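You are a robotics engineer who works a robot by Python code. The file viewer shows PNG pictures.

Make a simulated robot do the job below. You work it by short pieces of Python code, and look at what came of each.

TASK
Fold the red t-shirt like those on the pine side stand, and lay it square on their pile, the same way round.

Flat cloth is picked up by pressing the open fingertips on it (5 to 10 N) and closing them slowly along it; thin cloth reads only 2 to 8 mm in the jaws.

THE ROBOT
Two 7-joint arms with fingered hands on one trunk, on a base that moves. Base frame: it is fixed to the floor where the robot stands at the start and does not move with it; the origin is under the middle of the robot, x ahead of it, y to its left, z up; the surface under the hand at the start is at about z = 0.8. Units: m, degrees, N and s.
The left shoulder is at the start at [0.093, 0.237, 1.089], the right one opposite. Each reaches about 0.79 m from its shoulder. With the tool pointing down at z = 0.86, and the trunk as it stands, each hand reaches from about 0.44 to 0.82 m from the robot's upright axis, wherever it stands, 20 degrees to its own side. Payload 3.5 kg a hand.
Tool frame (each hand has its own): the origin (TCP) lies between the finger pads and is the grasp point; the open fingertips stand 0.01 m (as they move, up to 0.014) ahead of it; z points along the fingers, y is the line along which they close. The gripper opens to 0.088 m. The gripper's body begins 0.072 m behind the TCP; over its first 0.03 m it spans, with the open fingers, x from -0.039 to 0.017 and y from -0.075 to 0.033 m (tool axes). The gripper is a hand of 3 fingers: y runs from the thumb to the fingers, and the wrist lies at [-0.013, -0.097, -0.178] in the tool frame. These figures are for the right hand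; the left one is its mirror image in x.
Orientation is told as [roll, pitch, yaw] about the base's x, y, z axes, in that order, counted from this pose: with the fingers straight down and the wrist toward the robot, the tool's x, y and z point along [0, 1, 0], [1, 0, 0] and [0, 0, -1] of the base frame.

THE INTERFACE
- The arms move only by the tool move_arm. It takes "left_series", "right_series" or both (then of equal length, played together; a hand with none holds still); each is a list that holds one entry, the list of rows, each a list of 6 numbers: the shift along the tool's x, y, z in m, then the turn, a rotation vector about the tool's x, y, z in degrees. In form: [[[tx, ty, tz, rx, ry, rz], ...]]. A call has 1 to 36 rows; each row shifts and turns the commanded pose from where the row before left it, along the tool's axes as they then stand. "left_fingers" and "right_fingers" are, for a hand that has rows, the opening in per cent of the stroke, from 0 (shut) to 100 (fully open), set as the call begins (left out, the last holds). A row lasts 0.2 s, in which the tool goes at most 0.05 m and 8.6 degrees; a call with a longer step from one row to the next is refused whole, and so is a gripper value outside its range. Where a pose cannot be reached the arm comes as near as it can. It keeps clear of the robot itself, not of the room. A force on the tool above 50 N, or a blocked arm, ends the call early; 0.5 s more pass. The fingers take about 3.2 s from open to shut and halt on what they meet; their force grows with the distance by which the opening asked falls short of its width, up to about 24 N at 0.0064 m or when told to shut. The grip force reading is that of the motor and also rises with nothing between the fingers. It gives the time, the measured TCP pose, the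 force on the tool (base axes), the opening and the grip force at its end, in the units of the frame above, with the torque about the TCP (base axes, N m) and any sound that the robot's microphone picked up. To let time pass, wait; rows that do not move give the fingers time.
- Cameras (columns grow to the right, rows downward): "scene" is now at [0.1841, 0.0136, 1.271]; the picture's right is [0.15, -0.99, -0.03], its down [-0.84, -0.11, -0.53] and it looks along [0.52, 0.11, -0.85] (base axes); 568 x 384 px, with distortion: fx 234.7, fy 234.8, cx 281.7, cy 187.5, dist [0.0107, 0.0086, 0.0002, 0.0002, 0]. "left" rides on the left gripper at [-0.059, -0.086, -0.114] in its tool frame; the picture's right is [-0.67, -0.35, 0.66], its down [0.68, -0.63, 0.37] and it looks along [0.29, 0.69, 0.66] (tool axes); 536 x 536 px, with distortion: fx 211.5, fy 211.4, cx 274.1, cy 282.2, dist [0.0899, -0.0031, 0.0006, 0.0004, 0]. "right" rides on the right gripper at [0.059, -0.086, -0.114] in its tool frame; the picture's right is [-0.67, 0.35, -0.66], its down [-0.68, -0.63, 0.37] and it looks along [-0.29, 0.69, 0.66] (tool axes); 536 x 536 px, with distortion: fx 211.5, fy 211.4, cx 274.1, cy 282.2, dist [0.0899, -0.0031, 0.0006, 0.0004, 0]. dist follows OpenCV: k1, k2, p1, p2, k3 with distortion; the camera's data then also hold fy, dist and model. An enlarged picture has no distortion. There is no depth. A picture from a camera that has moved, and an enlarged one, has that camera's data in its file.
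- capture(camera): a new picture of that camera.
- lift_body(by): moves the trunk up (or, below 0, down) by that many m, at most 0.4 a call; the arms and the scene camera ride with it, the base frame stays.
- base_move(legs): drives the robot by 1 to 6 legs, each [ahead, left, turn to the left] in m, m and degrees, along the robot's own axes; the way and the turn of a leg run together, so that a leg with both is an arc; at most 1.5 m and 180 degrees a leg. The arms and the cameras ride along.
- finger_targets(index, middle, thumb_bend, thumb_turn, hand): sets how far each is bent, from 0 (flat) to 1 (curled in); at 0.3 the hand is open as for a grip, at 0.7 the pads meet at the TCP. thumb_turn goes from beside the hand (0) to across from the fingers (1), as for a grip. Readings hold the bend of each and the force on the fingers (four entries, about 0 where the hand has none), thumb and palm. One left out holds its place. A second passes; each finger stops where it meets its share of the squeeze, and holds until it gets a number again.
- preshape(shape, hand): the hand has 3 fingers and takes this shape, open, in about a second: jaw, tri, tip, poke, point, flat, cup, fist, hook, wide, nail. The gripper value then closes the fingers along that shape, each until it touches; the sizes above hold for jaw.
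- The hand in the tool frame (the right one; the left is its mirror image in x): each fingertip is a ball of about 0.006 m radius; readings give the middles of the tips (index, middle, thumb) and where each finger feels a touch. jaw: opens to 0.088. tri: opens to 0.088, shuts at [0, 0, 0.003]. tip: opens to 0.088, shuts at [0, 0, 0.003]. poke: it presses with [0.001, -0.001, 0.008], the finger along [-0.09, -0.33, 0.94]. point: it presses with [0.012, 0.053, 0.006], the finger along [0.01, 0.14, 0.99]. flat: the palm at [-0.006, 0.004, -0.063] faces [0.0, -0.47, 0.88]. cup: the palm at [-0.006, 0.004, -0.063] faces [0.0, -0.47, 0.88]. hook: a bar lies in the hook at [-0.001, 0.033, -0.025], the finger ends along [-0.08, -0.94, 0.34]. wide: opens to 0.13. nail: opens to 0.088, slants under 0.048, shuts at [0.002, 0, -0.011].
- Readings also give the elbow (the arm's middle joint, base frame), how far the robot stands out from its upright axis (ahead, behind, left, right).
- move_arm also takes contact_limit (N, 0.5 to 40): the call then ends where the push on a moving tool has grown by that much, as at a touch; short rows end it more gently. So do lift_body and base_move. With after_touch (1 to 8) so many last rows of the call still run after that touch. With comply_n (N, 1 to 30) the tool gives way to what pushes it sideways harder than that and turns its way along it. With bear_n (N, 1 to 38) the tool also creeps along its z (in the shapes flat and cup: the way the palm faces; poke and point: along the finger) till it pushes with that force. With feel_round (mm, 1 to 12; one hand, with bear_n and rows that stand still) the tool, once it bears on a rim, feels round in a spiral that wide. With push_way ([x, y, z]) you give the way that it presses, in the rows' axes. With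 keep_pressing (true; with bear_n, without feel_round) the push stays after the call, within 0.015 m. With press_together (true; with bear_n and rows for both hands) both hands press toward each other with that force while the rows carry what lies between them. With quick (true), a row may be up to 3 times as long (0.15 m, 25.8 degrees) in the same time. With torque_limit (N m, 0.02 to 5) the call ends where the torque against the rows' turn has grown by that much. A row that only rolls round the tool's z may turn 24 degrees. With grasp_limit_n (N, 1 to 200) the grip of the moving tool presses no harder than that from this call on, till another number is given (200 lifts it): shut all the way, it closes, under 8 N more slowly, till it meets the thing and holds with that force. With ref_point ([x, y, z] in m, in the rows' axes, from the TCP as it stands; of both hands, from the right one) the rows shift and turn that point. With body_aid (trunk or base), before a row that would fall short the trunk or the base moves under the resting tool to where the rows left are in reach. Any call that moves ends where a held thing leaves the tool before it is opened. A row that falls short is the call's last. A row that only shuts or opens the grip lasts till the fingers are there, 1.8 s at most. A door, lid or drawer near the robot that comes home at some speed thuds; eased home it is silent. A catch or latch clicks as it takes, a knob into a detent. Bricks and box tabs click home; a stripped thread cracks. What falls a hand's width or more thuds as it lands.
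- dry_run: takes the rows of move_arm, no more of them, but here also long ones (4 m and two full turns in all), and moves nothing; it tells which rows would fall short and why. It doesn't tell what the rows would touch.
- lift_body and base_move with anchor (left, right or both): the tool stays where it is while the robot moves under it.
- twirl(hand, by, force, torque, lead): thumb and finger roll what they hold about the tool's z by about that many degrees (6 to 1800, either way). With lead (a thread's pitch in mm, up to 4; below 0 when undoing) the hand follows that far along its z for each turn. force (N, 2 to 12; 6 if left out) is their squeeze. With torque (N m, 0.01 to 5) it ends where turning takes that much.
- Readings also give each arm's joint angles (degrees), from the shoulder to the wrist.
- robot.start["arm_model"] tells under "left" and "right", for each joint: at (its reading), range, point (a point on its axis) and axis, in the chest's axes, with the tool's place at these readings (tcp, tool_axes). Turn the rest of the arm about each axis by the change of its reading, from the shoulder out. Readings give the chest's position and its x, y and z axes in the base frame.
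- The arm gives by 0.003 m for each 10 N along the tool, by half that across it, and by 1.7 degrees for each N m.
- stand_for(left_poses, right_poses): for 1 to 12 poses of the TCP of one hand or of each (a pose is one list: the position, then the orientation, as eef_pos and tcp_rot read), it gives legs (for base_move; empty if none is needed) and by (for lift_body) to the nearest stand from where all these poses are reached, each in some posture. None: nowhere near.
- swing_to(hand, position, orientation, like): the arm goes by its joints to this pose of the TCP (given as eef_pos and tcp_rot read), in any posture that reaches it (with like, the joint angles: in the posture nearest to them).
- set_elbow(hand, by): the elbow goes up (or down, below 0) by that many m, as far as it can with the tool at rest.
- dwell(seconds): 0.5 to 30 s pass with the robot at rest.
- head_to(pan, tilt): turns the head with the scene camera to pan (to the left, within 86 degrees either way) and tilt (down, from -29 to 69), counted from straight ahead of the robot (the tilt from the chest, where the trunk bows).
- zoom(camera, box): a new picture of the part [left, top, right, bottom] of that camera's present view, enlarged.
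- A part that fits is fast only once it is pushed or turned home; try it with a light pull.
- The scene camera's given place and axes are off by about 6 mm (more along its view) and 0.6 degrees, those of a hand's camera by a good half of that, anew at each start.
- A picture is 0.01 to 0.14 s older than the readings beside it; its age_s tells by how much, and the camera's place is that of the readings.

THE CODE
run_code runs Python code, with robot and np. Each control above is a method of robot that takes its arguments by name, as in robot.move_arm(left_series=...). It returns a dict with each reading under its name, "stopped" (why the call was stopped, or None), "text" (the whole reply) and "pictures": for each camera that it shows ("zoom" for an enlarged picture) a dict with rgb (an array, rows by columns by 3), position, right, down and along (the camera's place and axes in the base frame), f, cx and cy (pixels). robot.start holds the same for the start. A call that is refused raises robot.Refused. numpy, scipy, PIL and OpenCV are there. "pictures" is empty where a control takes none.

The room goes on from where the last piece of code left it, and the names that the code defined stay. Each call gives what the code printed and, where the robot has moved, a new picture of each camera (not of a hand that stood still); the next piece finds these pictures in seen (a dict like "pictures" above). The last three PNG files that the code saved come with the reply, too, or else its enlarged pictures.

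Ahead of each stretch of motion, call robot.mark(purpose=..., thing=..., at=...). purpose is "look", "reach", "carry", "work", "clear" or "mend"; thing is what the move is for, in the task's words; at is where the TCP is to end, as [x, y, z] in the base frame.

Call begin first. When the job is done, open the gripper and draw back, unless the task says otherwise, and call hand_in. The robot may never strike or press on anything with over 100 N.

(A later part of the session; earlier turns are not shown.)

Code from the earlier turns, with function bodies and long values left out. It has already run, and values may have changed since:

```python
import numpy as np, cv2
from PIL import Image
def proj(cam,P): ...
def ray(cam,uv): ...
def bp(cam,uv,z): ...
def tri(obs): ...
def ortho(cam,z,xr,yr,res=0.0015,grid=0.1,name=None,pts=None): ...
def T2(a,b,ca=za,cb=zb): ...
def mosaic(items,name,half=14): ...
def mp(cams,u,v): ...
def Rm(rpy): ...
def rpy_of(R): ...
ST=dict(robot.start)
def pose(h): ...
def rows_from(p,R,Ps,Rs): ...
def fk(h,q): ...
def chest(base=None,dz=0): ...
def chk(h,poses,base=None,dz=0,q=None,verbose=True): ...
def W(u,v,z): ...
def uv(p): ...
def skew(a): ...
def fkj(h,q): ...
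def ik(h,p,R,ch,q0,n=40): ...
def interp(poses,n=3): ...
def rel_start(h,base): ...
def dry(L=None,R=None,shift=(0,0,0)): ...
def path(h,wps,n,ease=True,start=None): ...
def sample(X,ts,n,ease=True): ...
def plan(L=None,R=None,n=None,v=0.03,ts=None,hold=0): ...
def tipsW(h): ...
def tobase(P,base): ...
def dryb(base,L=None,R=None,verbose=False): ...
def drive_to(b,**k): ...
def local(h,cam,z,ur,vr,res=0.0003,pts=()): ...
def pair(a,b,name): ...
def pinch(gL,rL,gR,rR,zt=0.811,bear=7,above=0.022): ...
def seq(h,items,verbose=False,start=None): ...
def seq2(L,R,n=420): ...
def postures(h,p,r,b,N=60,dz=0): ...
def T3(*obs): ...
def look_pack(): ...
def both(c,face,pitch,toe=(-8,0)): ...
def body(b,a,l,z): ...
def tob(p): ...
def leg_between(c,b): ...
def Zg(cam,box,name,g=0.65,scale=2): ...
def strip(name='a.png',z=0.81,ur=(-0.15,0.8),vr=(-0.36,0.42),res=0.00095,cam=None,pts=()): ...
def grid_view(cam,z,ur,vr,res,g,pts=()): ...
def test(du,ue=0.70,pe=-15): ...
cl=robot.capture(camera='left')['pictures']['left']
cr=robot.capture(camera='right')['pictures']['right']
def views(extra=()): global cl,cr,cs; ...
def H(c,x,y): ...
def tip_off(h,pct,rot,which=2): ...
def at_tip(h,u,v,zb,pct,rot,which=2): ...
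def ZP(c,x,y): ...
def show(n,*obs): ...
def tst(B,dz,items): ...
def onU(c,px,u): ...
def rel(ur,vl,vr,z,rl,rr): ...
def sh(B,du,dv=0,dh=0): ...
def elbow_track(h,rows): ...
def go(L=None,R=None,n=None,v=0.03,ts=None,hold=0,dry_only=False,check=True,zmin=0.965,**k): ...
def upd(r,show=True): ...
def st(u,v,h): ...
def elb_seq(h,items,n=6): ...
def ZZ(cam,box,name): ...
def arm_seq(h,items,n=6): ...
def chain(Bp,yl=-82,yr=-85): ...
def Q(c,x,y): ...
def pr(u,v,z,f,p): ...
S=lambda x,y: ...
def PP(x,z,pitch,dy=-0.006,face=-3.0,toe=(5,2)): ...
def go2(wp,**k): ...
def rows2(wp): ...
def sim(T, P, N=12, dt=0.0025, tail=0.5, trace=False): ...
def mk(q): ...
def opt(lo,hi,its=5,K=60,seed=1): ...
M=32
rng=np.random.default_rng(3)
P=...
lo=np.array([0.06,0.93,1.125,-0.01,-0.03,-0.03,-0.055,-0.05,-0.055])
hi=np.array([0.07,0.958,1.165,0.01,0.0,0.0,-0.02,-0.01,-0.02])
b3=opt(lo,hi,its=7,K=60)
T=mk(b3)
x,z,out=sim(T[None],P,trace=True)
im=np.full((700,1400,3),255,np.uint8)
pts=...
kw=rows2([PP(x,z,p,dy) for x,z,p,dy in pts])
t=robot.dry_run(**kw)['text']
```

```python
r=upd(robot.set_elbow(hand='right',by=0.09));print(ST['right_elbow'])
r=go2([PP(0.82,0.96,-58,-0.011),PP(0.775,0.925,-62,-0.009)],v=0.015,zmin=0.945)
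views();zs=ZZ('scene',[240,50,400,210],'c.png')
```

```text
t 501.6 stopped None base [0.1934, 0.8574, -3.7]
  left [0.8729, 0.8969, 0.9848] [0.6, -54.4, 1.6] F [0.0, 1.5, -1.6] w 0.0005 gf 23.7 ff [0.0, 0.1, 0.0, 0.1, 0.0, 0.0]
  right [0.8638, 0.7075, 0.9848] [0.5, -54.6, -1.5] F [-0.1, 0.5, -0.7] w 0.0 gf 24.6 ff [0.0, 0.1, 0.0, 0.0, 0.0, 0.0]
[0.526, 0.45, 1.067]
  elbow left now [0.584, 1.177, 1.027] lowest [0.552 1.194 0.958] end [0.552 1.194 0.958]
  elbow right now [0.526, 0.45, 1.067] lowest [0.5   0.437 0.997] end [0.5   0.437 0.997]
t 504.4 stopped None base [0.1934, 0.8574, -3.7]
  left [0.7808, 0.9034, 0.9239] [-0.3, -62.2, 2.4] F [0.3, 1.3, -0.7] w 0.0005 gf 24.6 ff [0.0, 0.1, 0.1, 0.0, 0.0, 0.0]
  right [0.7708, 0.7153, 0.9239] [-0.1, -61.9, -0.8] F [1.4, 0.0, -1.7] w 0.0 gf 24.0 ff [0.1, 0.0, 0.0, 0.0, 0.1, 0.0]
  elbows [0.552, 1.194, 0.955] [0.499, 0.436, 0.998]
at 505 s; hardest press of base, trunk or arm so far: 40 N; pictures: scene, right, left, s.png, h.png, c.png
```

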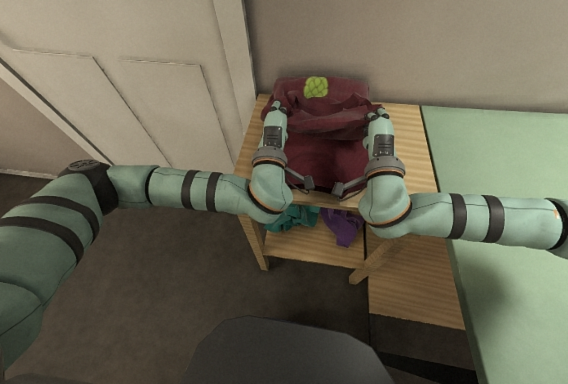

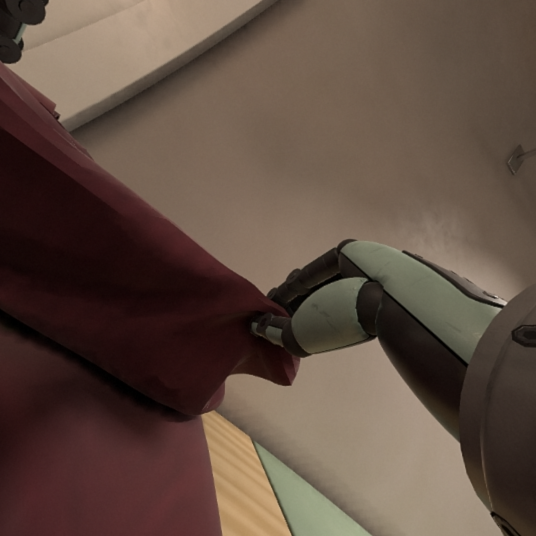

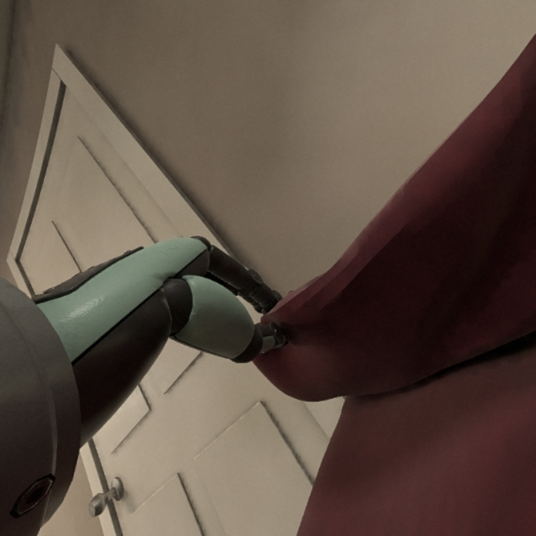

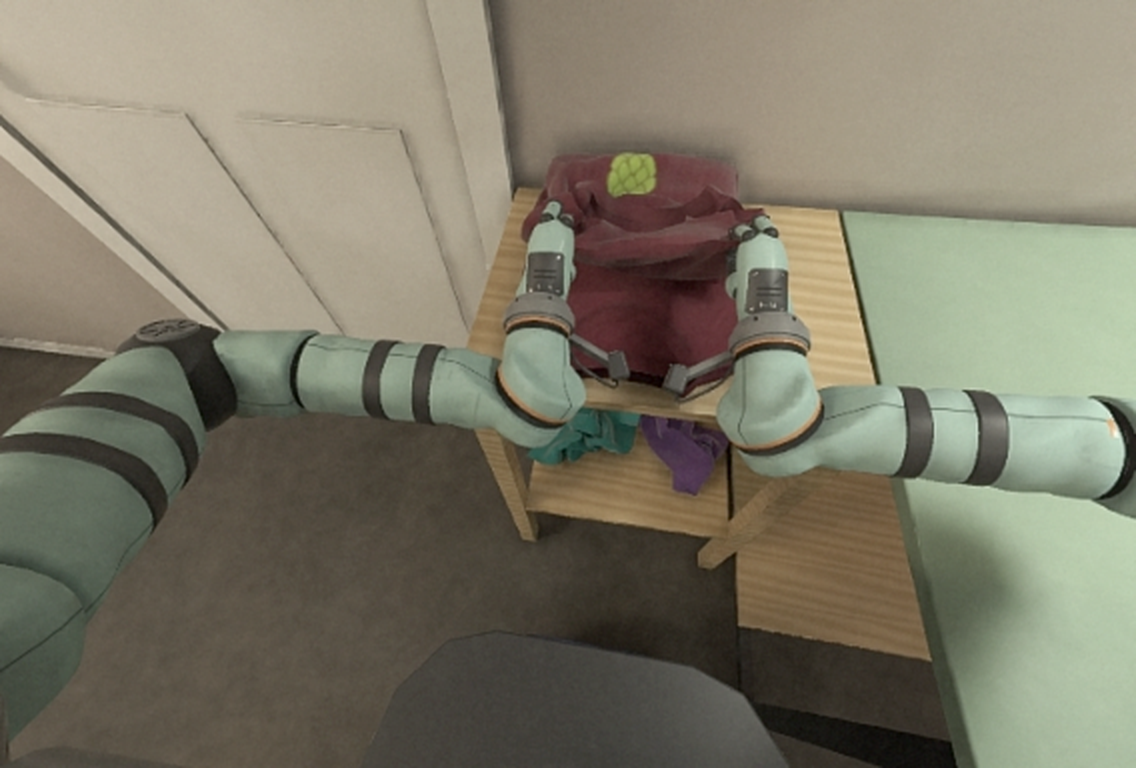

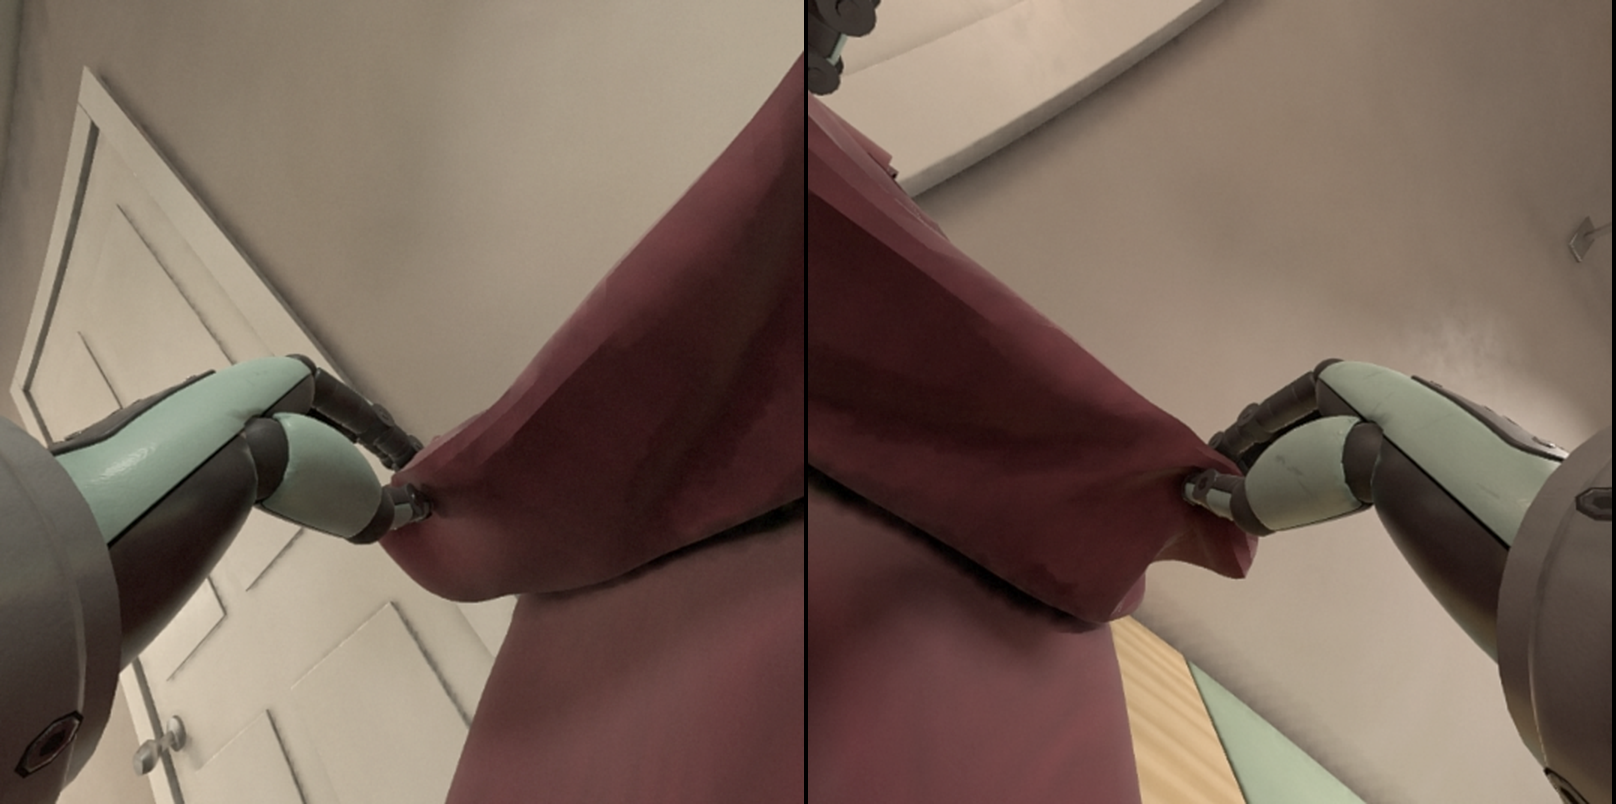

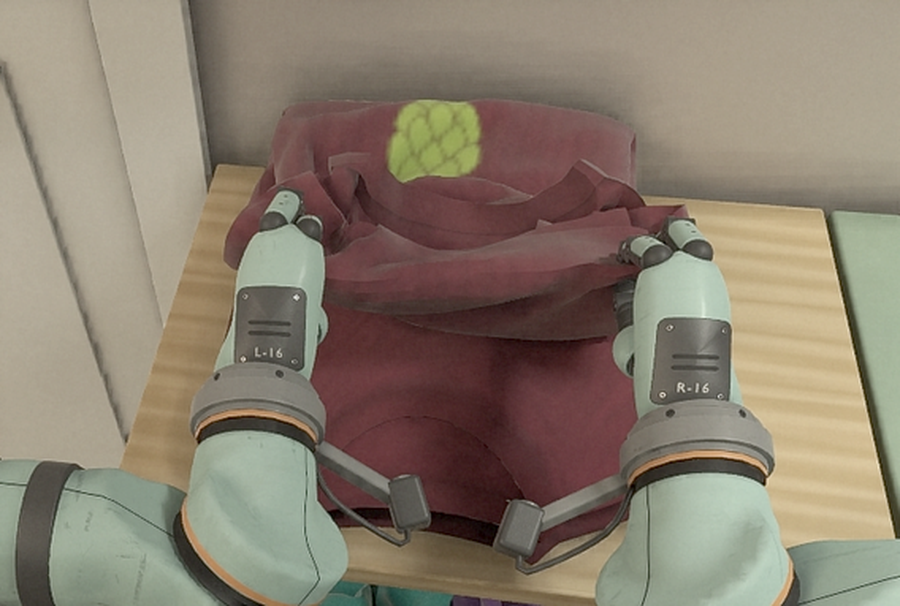

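```python
robot.mark(purpose='carry',thing='red t-shirt: lay it on the pile',at=PP(0.735,0.895,-68,-0.007)[0][0].tolist())
r=go2([PP(0.735,0.895,-68,-0.007)],v=0.01,zmin=0.90)
views();zs=ZZ('scene',[250,60,390,200],'c.png')
```

```text
elbow left now [0.552, 1.194, 0.955] lowest [0.532 1.197 0.926] end [0.532 1.197 0.926]
  elbow right now [0.499, 0.436, 0.998] lowest [0.484 0.441 0.959] end [0.484 0.441 0.959]
t 506.4 stopped None base [0.1934, 0.8574, -3.7]
  left [0.7399, 0.9091, 0.8946] [-0.7, -67.8, 2.6] F [1.4, 0.9, -2.1] w 0.0002 gf 23.9 ff [0.0, 0.0, 0.1, 0.0, 0.0, 0.0]
  right [0.7302, 0.7201, 0.895] [-0.6, -68.4, -0.3] F [1.6, 0.0, -1.4] w 0.0 gf 24.2 ff [0.0, 0.0, 0.0, 0.0, 0.0, 0.0]
  elbows [0.528, 1.198, 0.923] [0.482, 0.44, 0.96]
at 508 s; hardest press of base, trunk or arm so far: 40 N; pictures: scene, right, left, s.png, h.png, c.png
```

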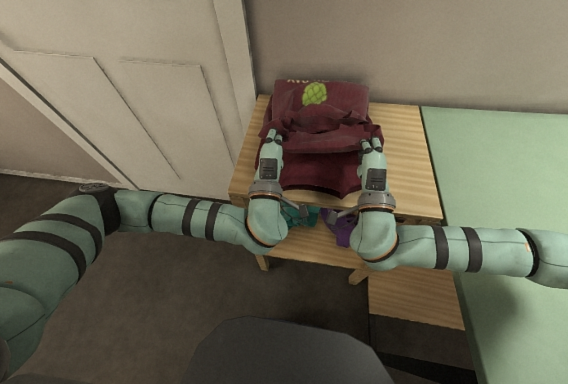

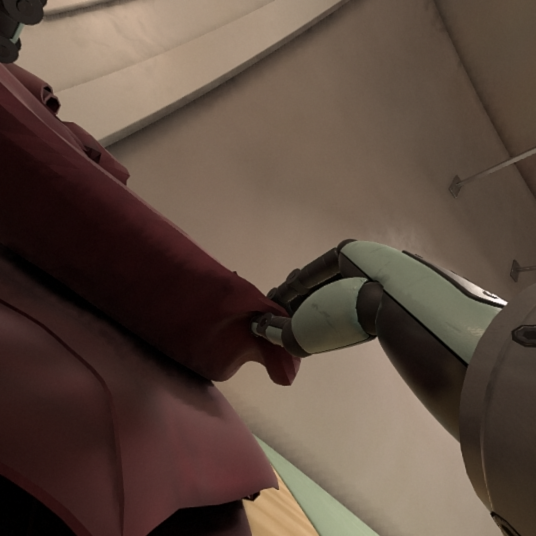

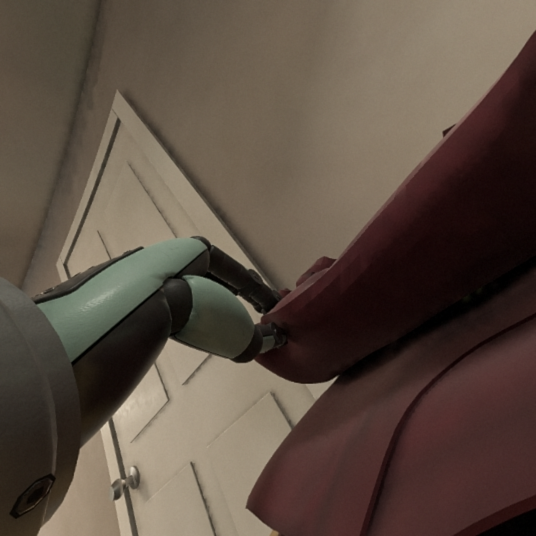

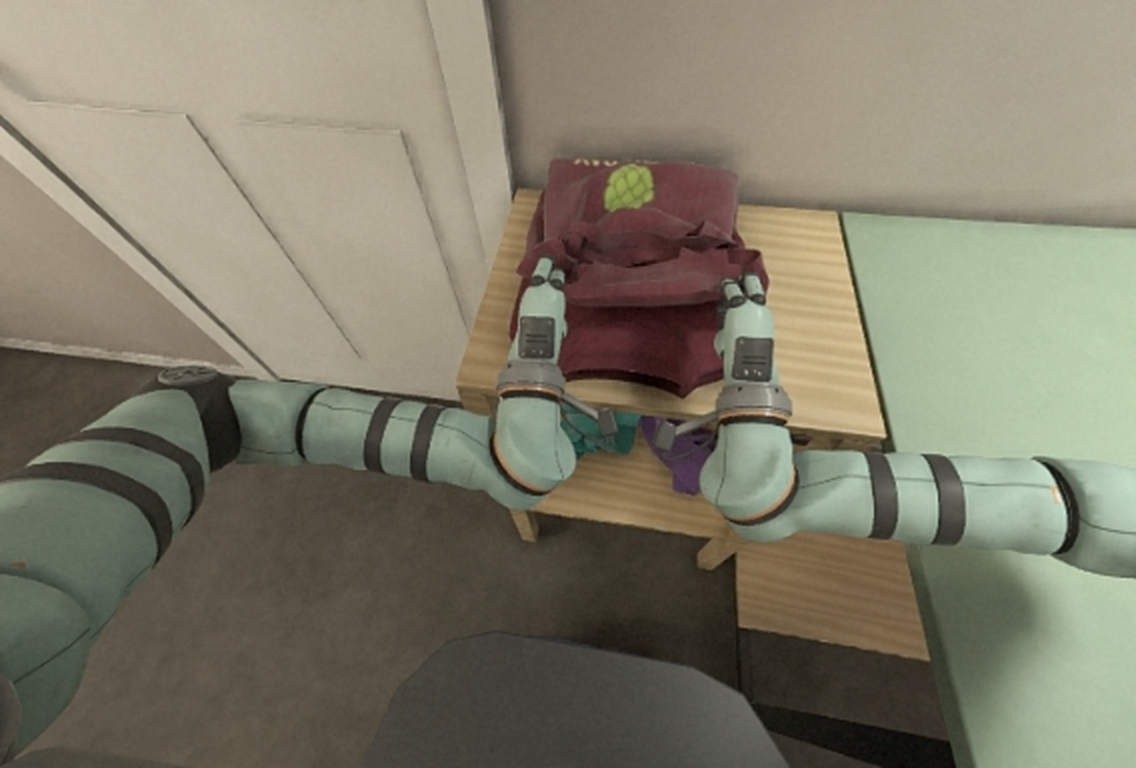

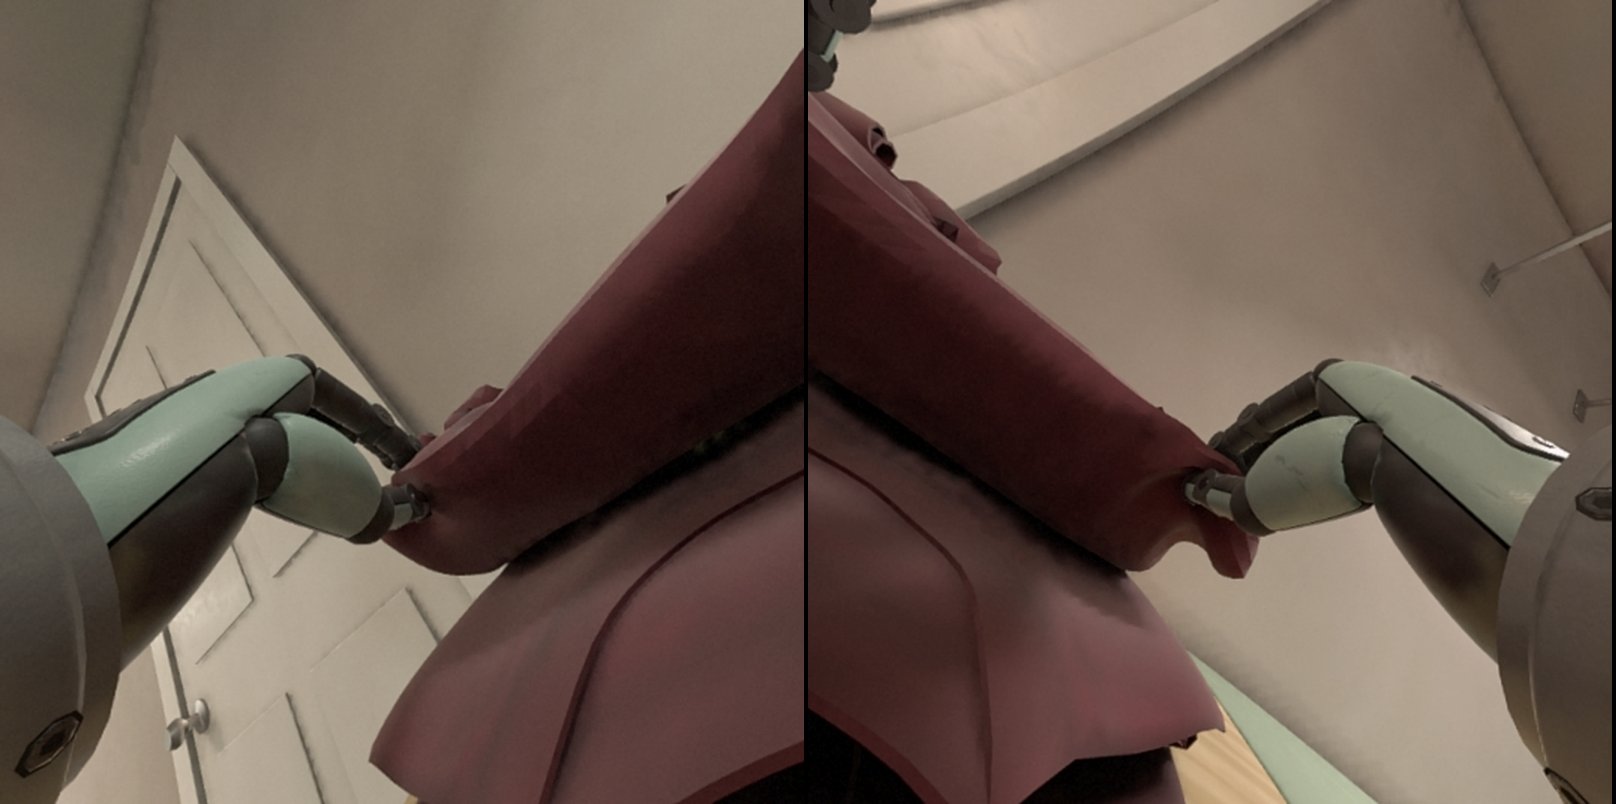

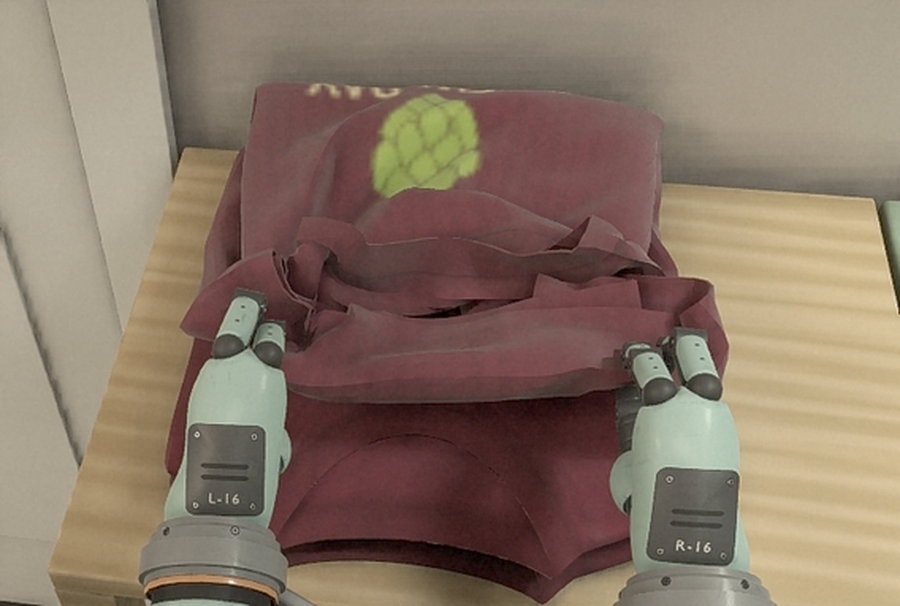

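```python
za=ZZ('scene',[252,90,322,160],'a.png');zb=ZZ('scene',[322,90,392,160],'b.png');zc=ZZ('right',[0,40,160,200],'c.png')
```

```text
at 509 s; hardest press of base, trunk or arm so far: 40 N; pictures: a.png, b.png, c.png
```

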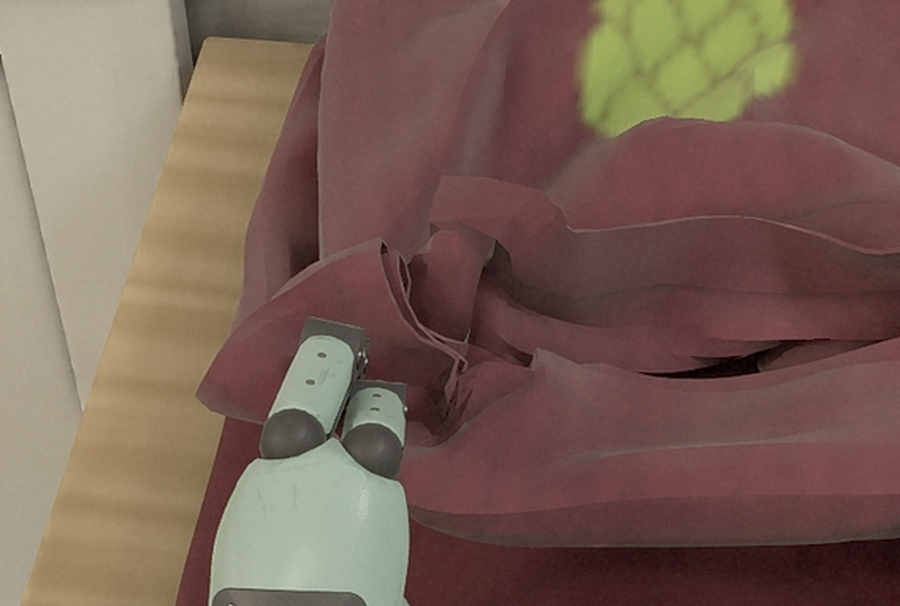

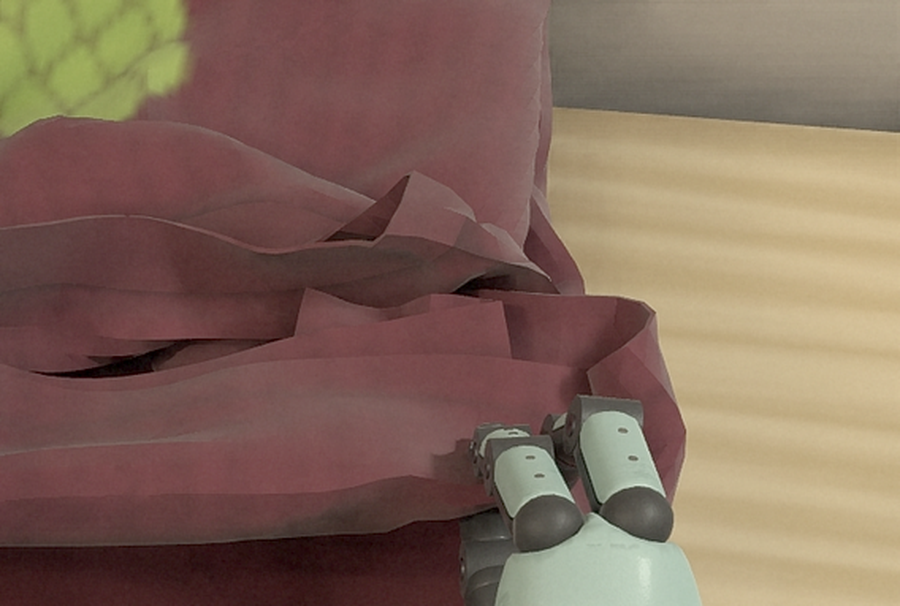

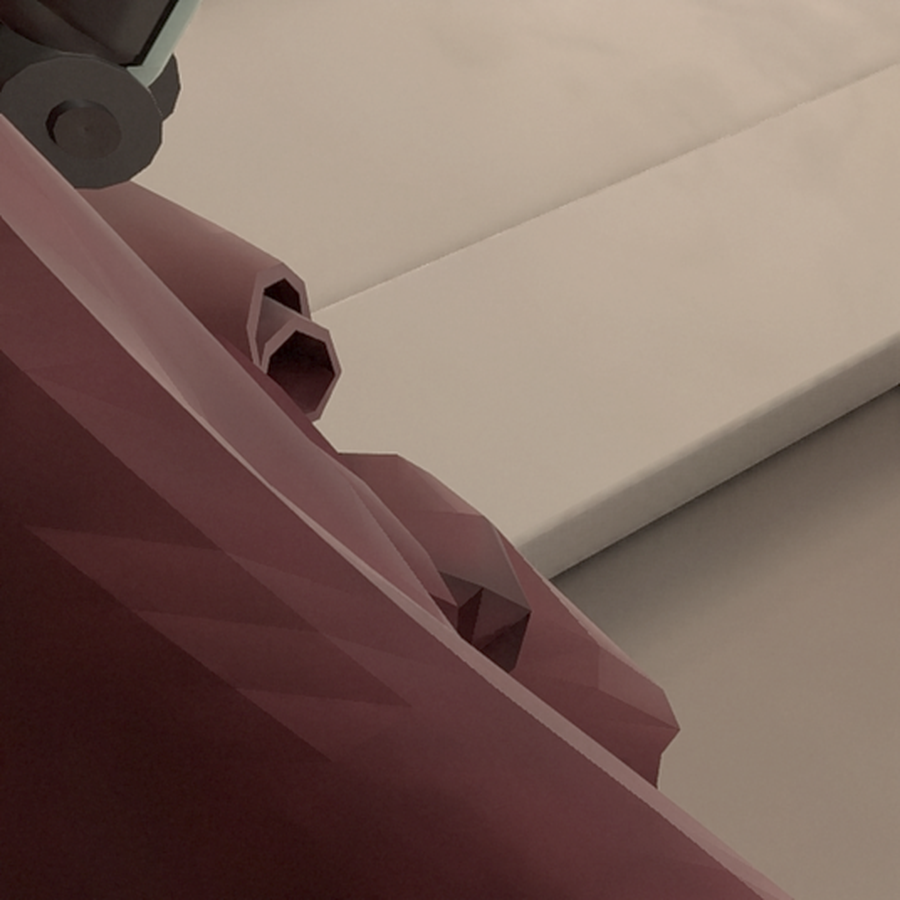

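```python
wp=[PP(0.737,0.888,-74,-0.007),PP(0.737,0.888,-76,-0.007),PP(0.737,0.888,-76,-0.007)]
kwa=rows2(wp[:1]);
wp2=[PP(0.737,0.888,-75,-0.007)]*2+[PP(x,z,p,-0.007) for x,z,p in ((0.728,0.889,-74),(0.714,0.891,-72),(0.70,0.895,-69),(0.686,0.903,-65),(0.674,0.915,-60),(0.666,0.93,-55),(0.662,0.945,-50))]
kw=rows2(wp2);t=robot.dry_run(**kw)['text'];print(t[:300])
for h in ('left','right'): print(np.round(elbow_track(h,kw[h+'_series'][0])[:,2],3))
if t.startswith('every'):
    robot.mark(purpose='clear',thing='red t-shirt on the pile',at=wp2[-1][0][0].tolist())
    r=upd(robot.move_arm(**kw,left_fingers=32,right_fingers=32))
views();zs=ZZ('scene',[245,65,395,215],'c.png')
```

```text
every row is in reach
left fingertips at the last pose, as now bent (base frame): [[0.671, 0.908, 0.946], [0.677, 0.919, 0.95], [0.663, 0.92, 0.939]]
right fingertips at the last pose, as now bent (base frame): [[0.666, 0.731, 0.95], [0.662, 0.716, 0.946], [0.655, 0.73, 0.939]]
[0.917 0.917 0.915 0.911 0.909 0.906 0.903 0.898 0.892]
[0.946 0.946 0.945 0.944 0.945 0.947 0.949 0.929 0.802]
t 511.3 stopped None base [0.1934, 0.8574, -3.7]
  left [0.6666, 0.9134, 0.9448] [0.7, -50.1, 1.2] F [-0.7, 2.0, -1.7] w 0.0299 gf 0.1 ff [0.0, 0.0, 0.0, 0.0, 0.0, 0.1]
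  right [0.6571, 0.7248, 0.9456] [0.2, -49.6, -1.4] F [0.1, -0.1, -2.2] w 0.0292 gf 0.0 ff [0.0, 0.0, 0.0, 0.0, 0.0, 0.1]
at 511 s; hardest press of base, trunk or arm so far: 40 N; pictures: scene, right, left, s.png, h.png, c.png
```

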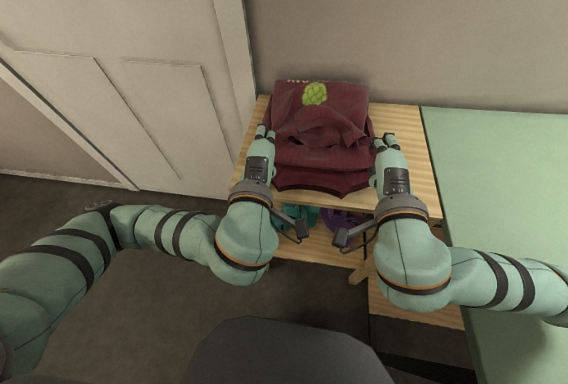

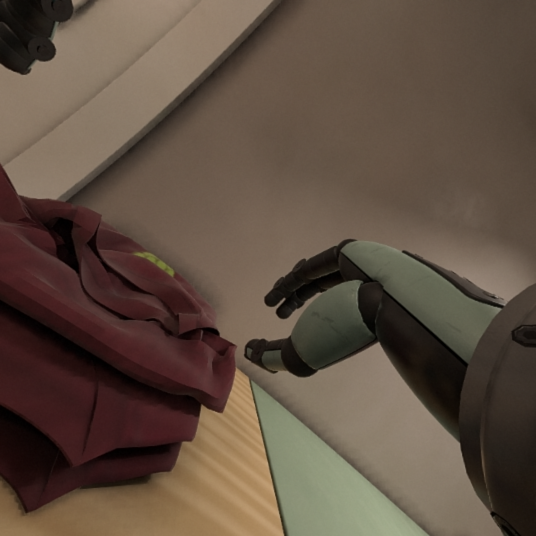

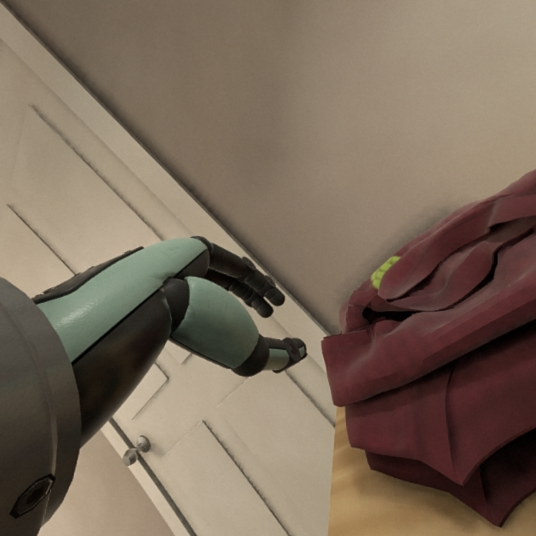

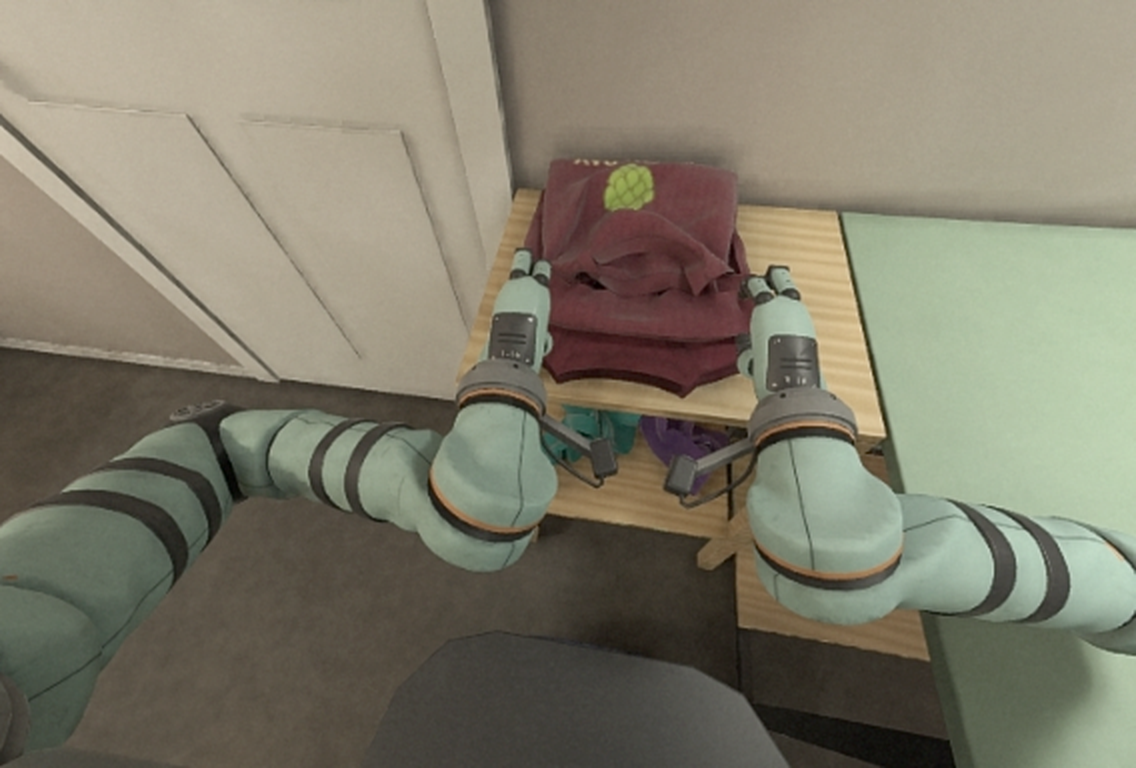

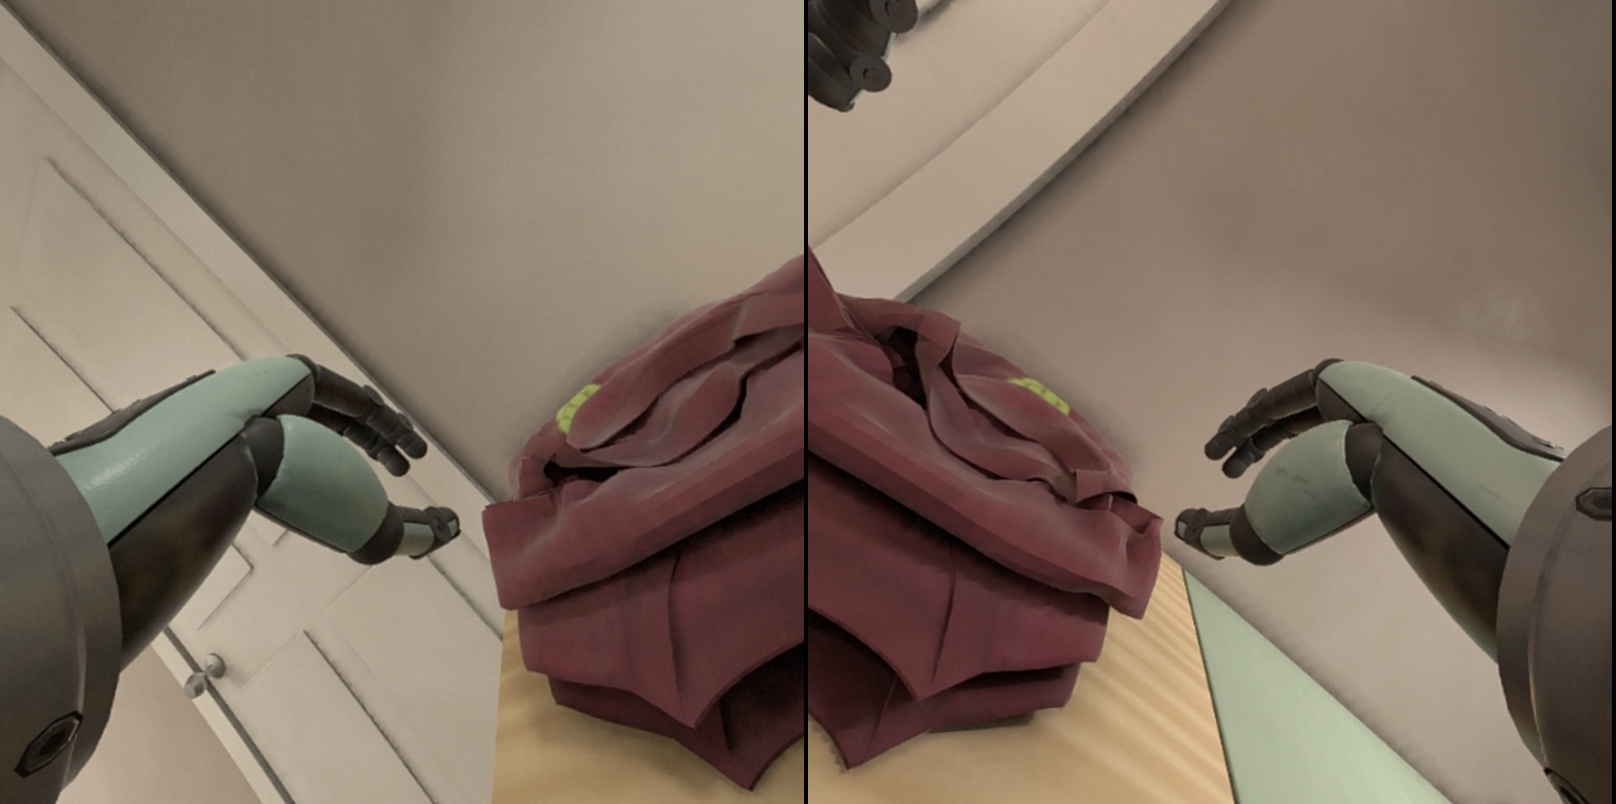

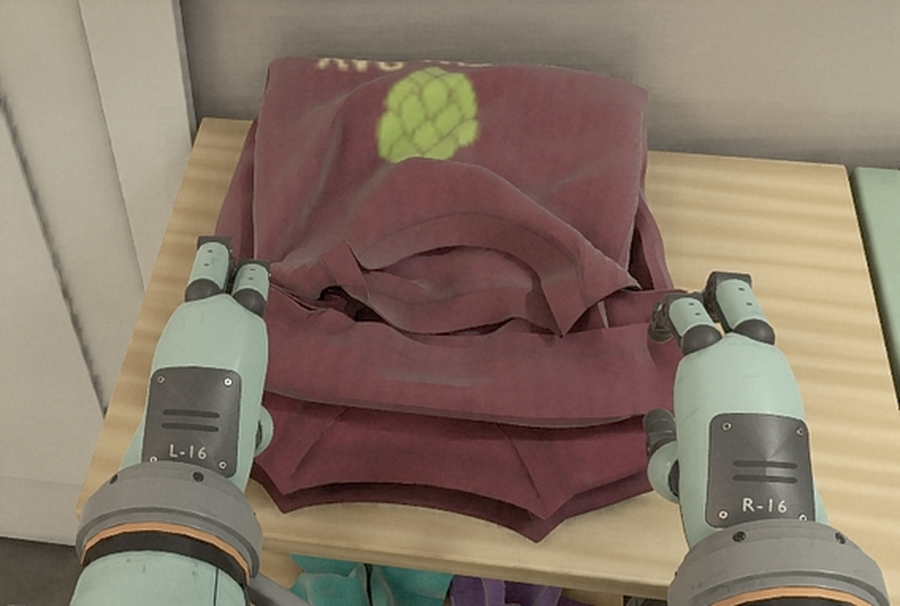

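```python
print(ST['left_elbow'],ST['right_elbow'],ST['left_joint angles'],ST['right_joint angles'])
def sx(n,*obs):
    p,e=tri(list(obs));print(n,np.round(p,3),[np.round(x,1).tolist() for x in e]);return p
zl=ZZ('left',[300,150,536,440],'a.png');zr=ZZ('right',[0,160,260,440],'b.png')
sx('pile R neck',Q(zs,549,517),H(cr,920,698));sx('pile L neck',Q(zs,286,493),H(cl,695,725))
sx('my R neck',Q(zs,563,337),H(cr,1077,502),H(cl,730,343));sx('my L neck',Q(zs,347,243),H(cr,960,322))
sx('emblem',Q(zs,430,72),H(cr,1040,385),H(cl,575,395))
print(zl['s'],zr['s'])
```

```text
[0.509, 1.189, 0.895] [0.443, 0.441, 0.911] [51.7, 34.3, -62.1, 139.5, 12.0, -134.6, 117.5] [48.2, 44.3, -58.1, 144.3, 7.8, -116.0, 110.1]
pile R neck [0.65  0.757 0.826] [[4.5, 0.3], [-7.4, -2.4]]
pile L neck [0.669 0.903 0.808] [[2.9, -1.8], [-1.3, 6.0]]
my R neck [0.733 0.761 0.883] [[-0.7, -4.1], [-4.8, -11.7], [33.3, -7.7]]
my L neck [0.766 0.875 0.91 ] [[3.4, -1.7], [-4.7, -1.9]]
emblem [0.944 0.832 0.885] [[2.4, 4.4], [5.9, 2.0], [-5.4, 4.5]]
1.6791044776119404 1.6791044776119404
at 511 s; hardest press of base, trunk or arm so far: 40 N; pictures: a.png, b.png
```

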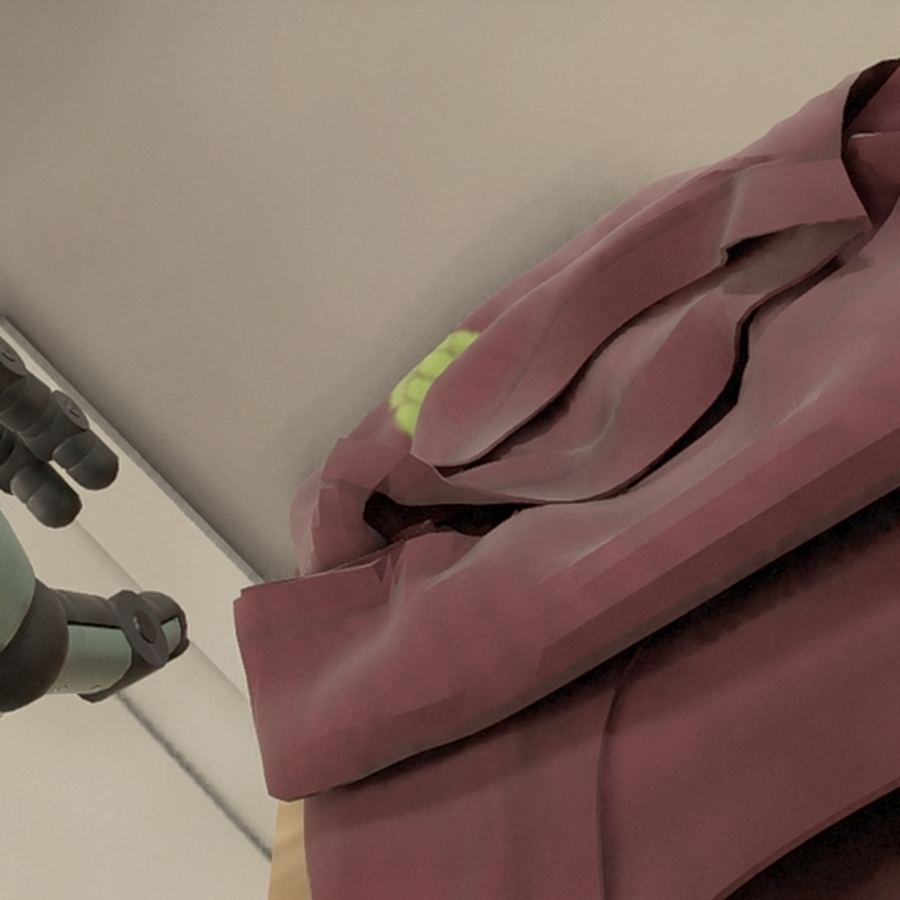

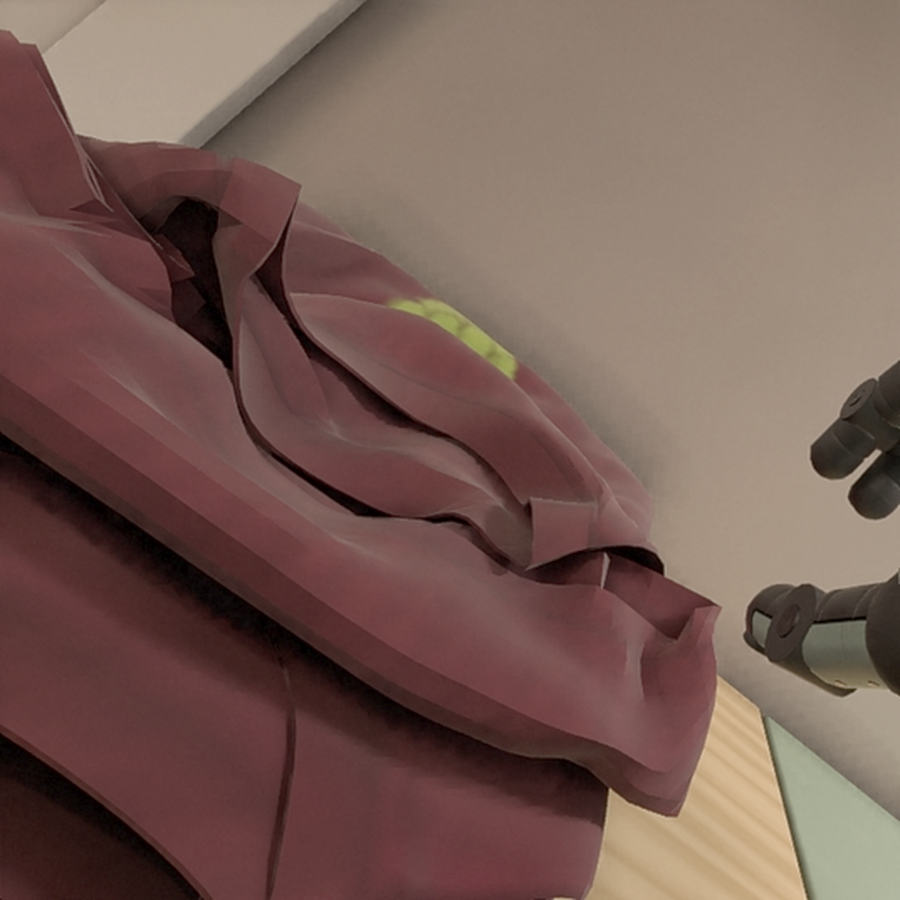

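```python
robot.mark(purpose='reach',thing='red t-shirt: curled hem corners',at=[0.725,0.94,0.955])
r=upd(robot.set_elbow(hand='right',by=0.07));print(ST['right_elbow'])
HW=0.118
r=go2([PP(0.69,0.96,-25,-0.003,toe=(3,-3)),PP(0.725,0.955,10,-0.003,toe=(3,-3))],v=0.02,zmin=0.88,left_fingers=100,right_fingers=100)
views();zs=ZZ('scene',[245,65,395,215],'c.png')
print(np.round(tipsW('left'),3),np.round(tipsW('right'),3))
```

```text
t 511.7 stopped None base [0.1934, 0.8574, -3.7]
  left [0.6667, 0.9133, 0.9449] [0.7, -50.2, 1.2] F [-0.7, 1.9, -1.6] w 0.0299 gf 0.2 ff [0.1, 0.1, 0.0, 0.1, 0.0, 0.0]
  right [0.6576, 0.7253, 0.9454] [0.2, -49.8, -1.5] F [0.0, -0.3, -1.8] w 0.0292 gf 0.0 ff [0.1, 0.0, 0.0, 0.0, 0.0, 0.0]
[0.444, 0.441, 0.911]
  elbow left now [0.509, 1.189, 0.895] lowest [0.456 1.117 0.831] end [0.491 0.938 0.909]
  elbow right now [0.444, 0.441, 0.911] lowest [0.253 0.721 0.801] end [0.481 0.739 0.911]
DRY 12 rows: ELBOW LOW right hand would fall short: row 10, 11, 12 (row 10: the arm would meet the robot's body; short by 0.005 m and 5.0 degrees; another posture of the arm reaches the last pose; with body_aid the robot looks for a place from which the rows are in reach)
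left fingertips at the last pose, as now bent (base frame): [[0.75, 0.932, 0.949], [0.75, 0.946, 0.949], [0.71, 0.937, 0.957]]
right fingertips at the
[[0.681 0.907 0.959]
 [0.682 0.923 0.959]
 [0.654 0.913 0.928]] [[0.673 0.73  0.958]
 [0.672 0.715 0.959]
 [0.646 0.725 0.928]]
at 512 s; hardest press of base, trunk or arm so far: 40 N; pictures: scene, s.png, h.png, c.png
```

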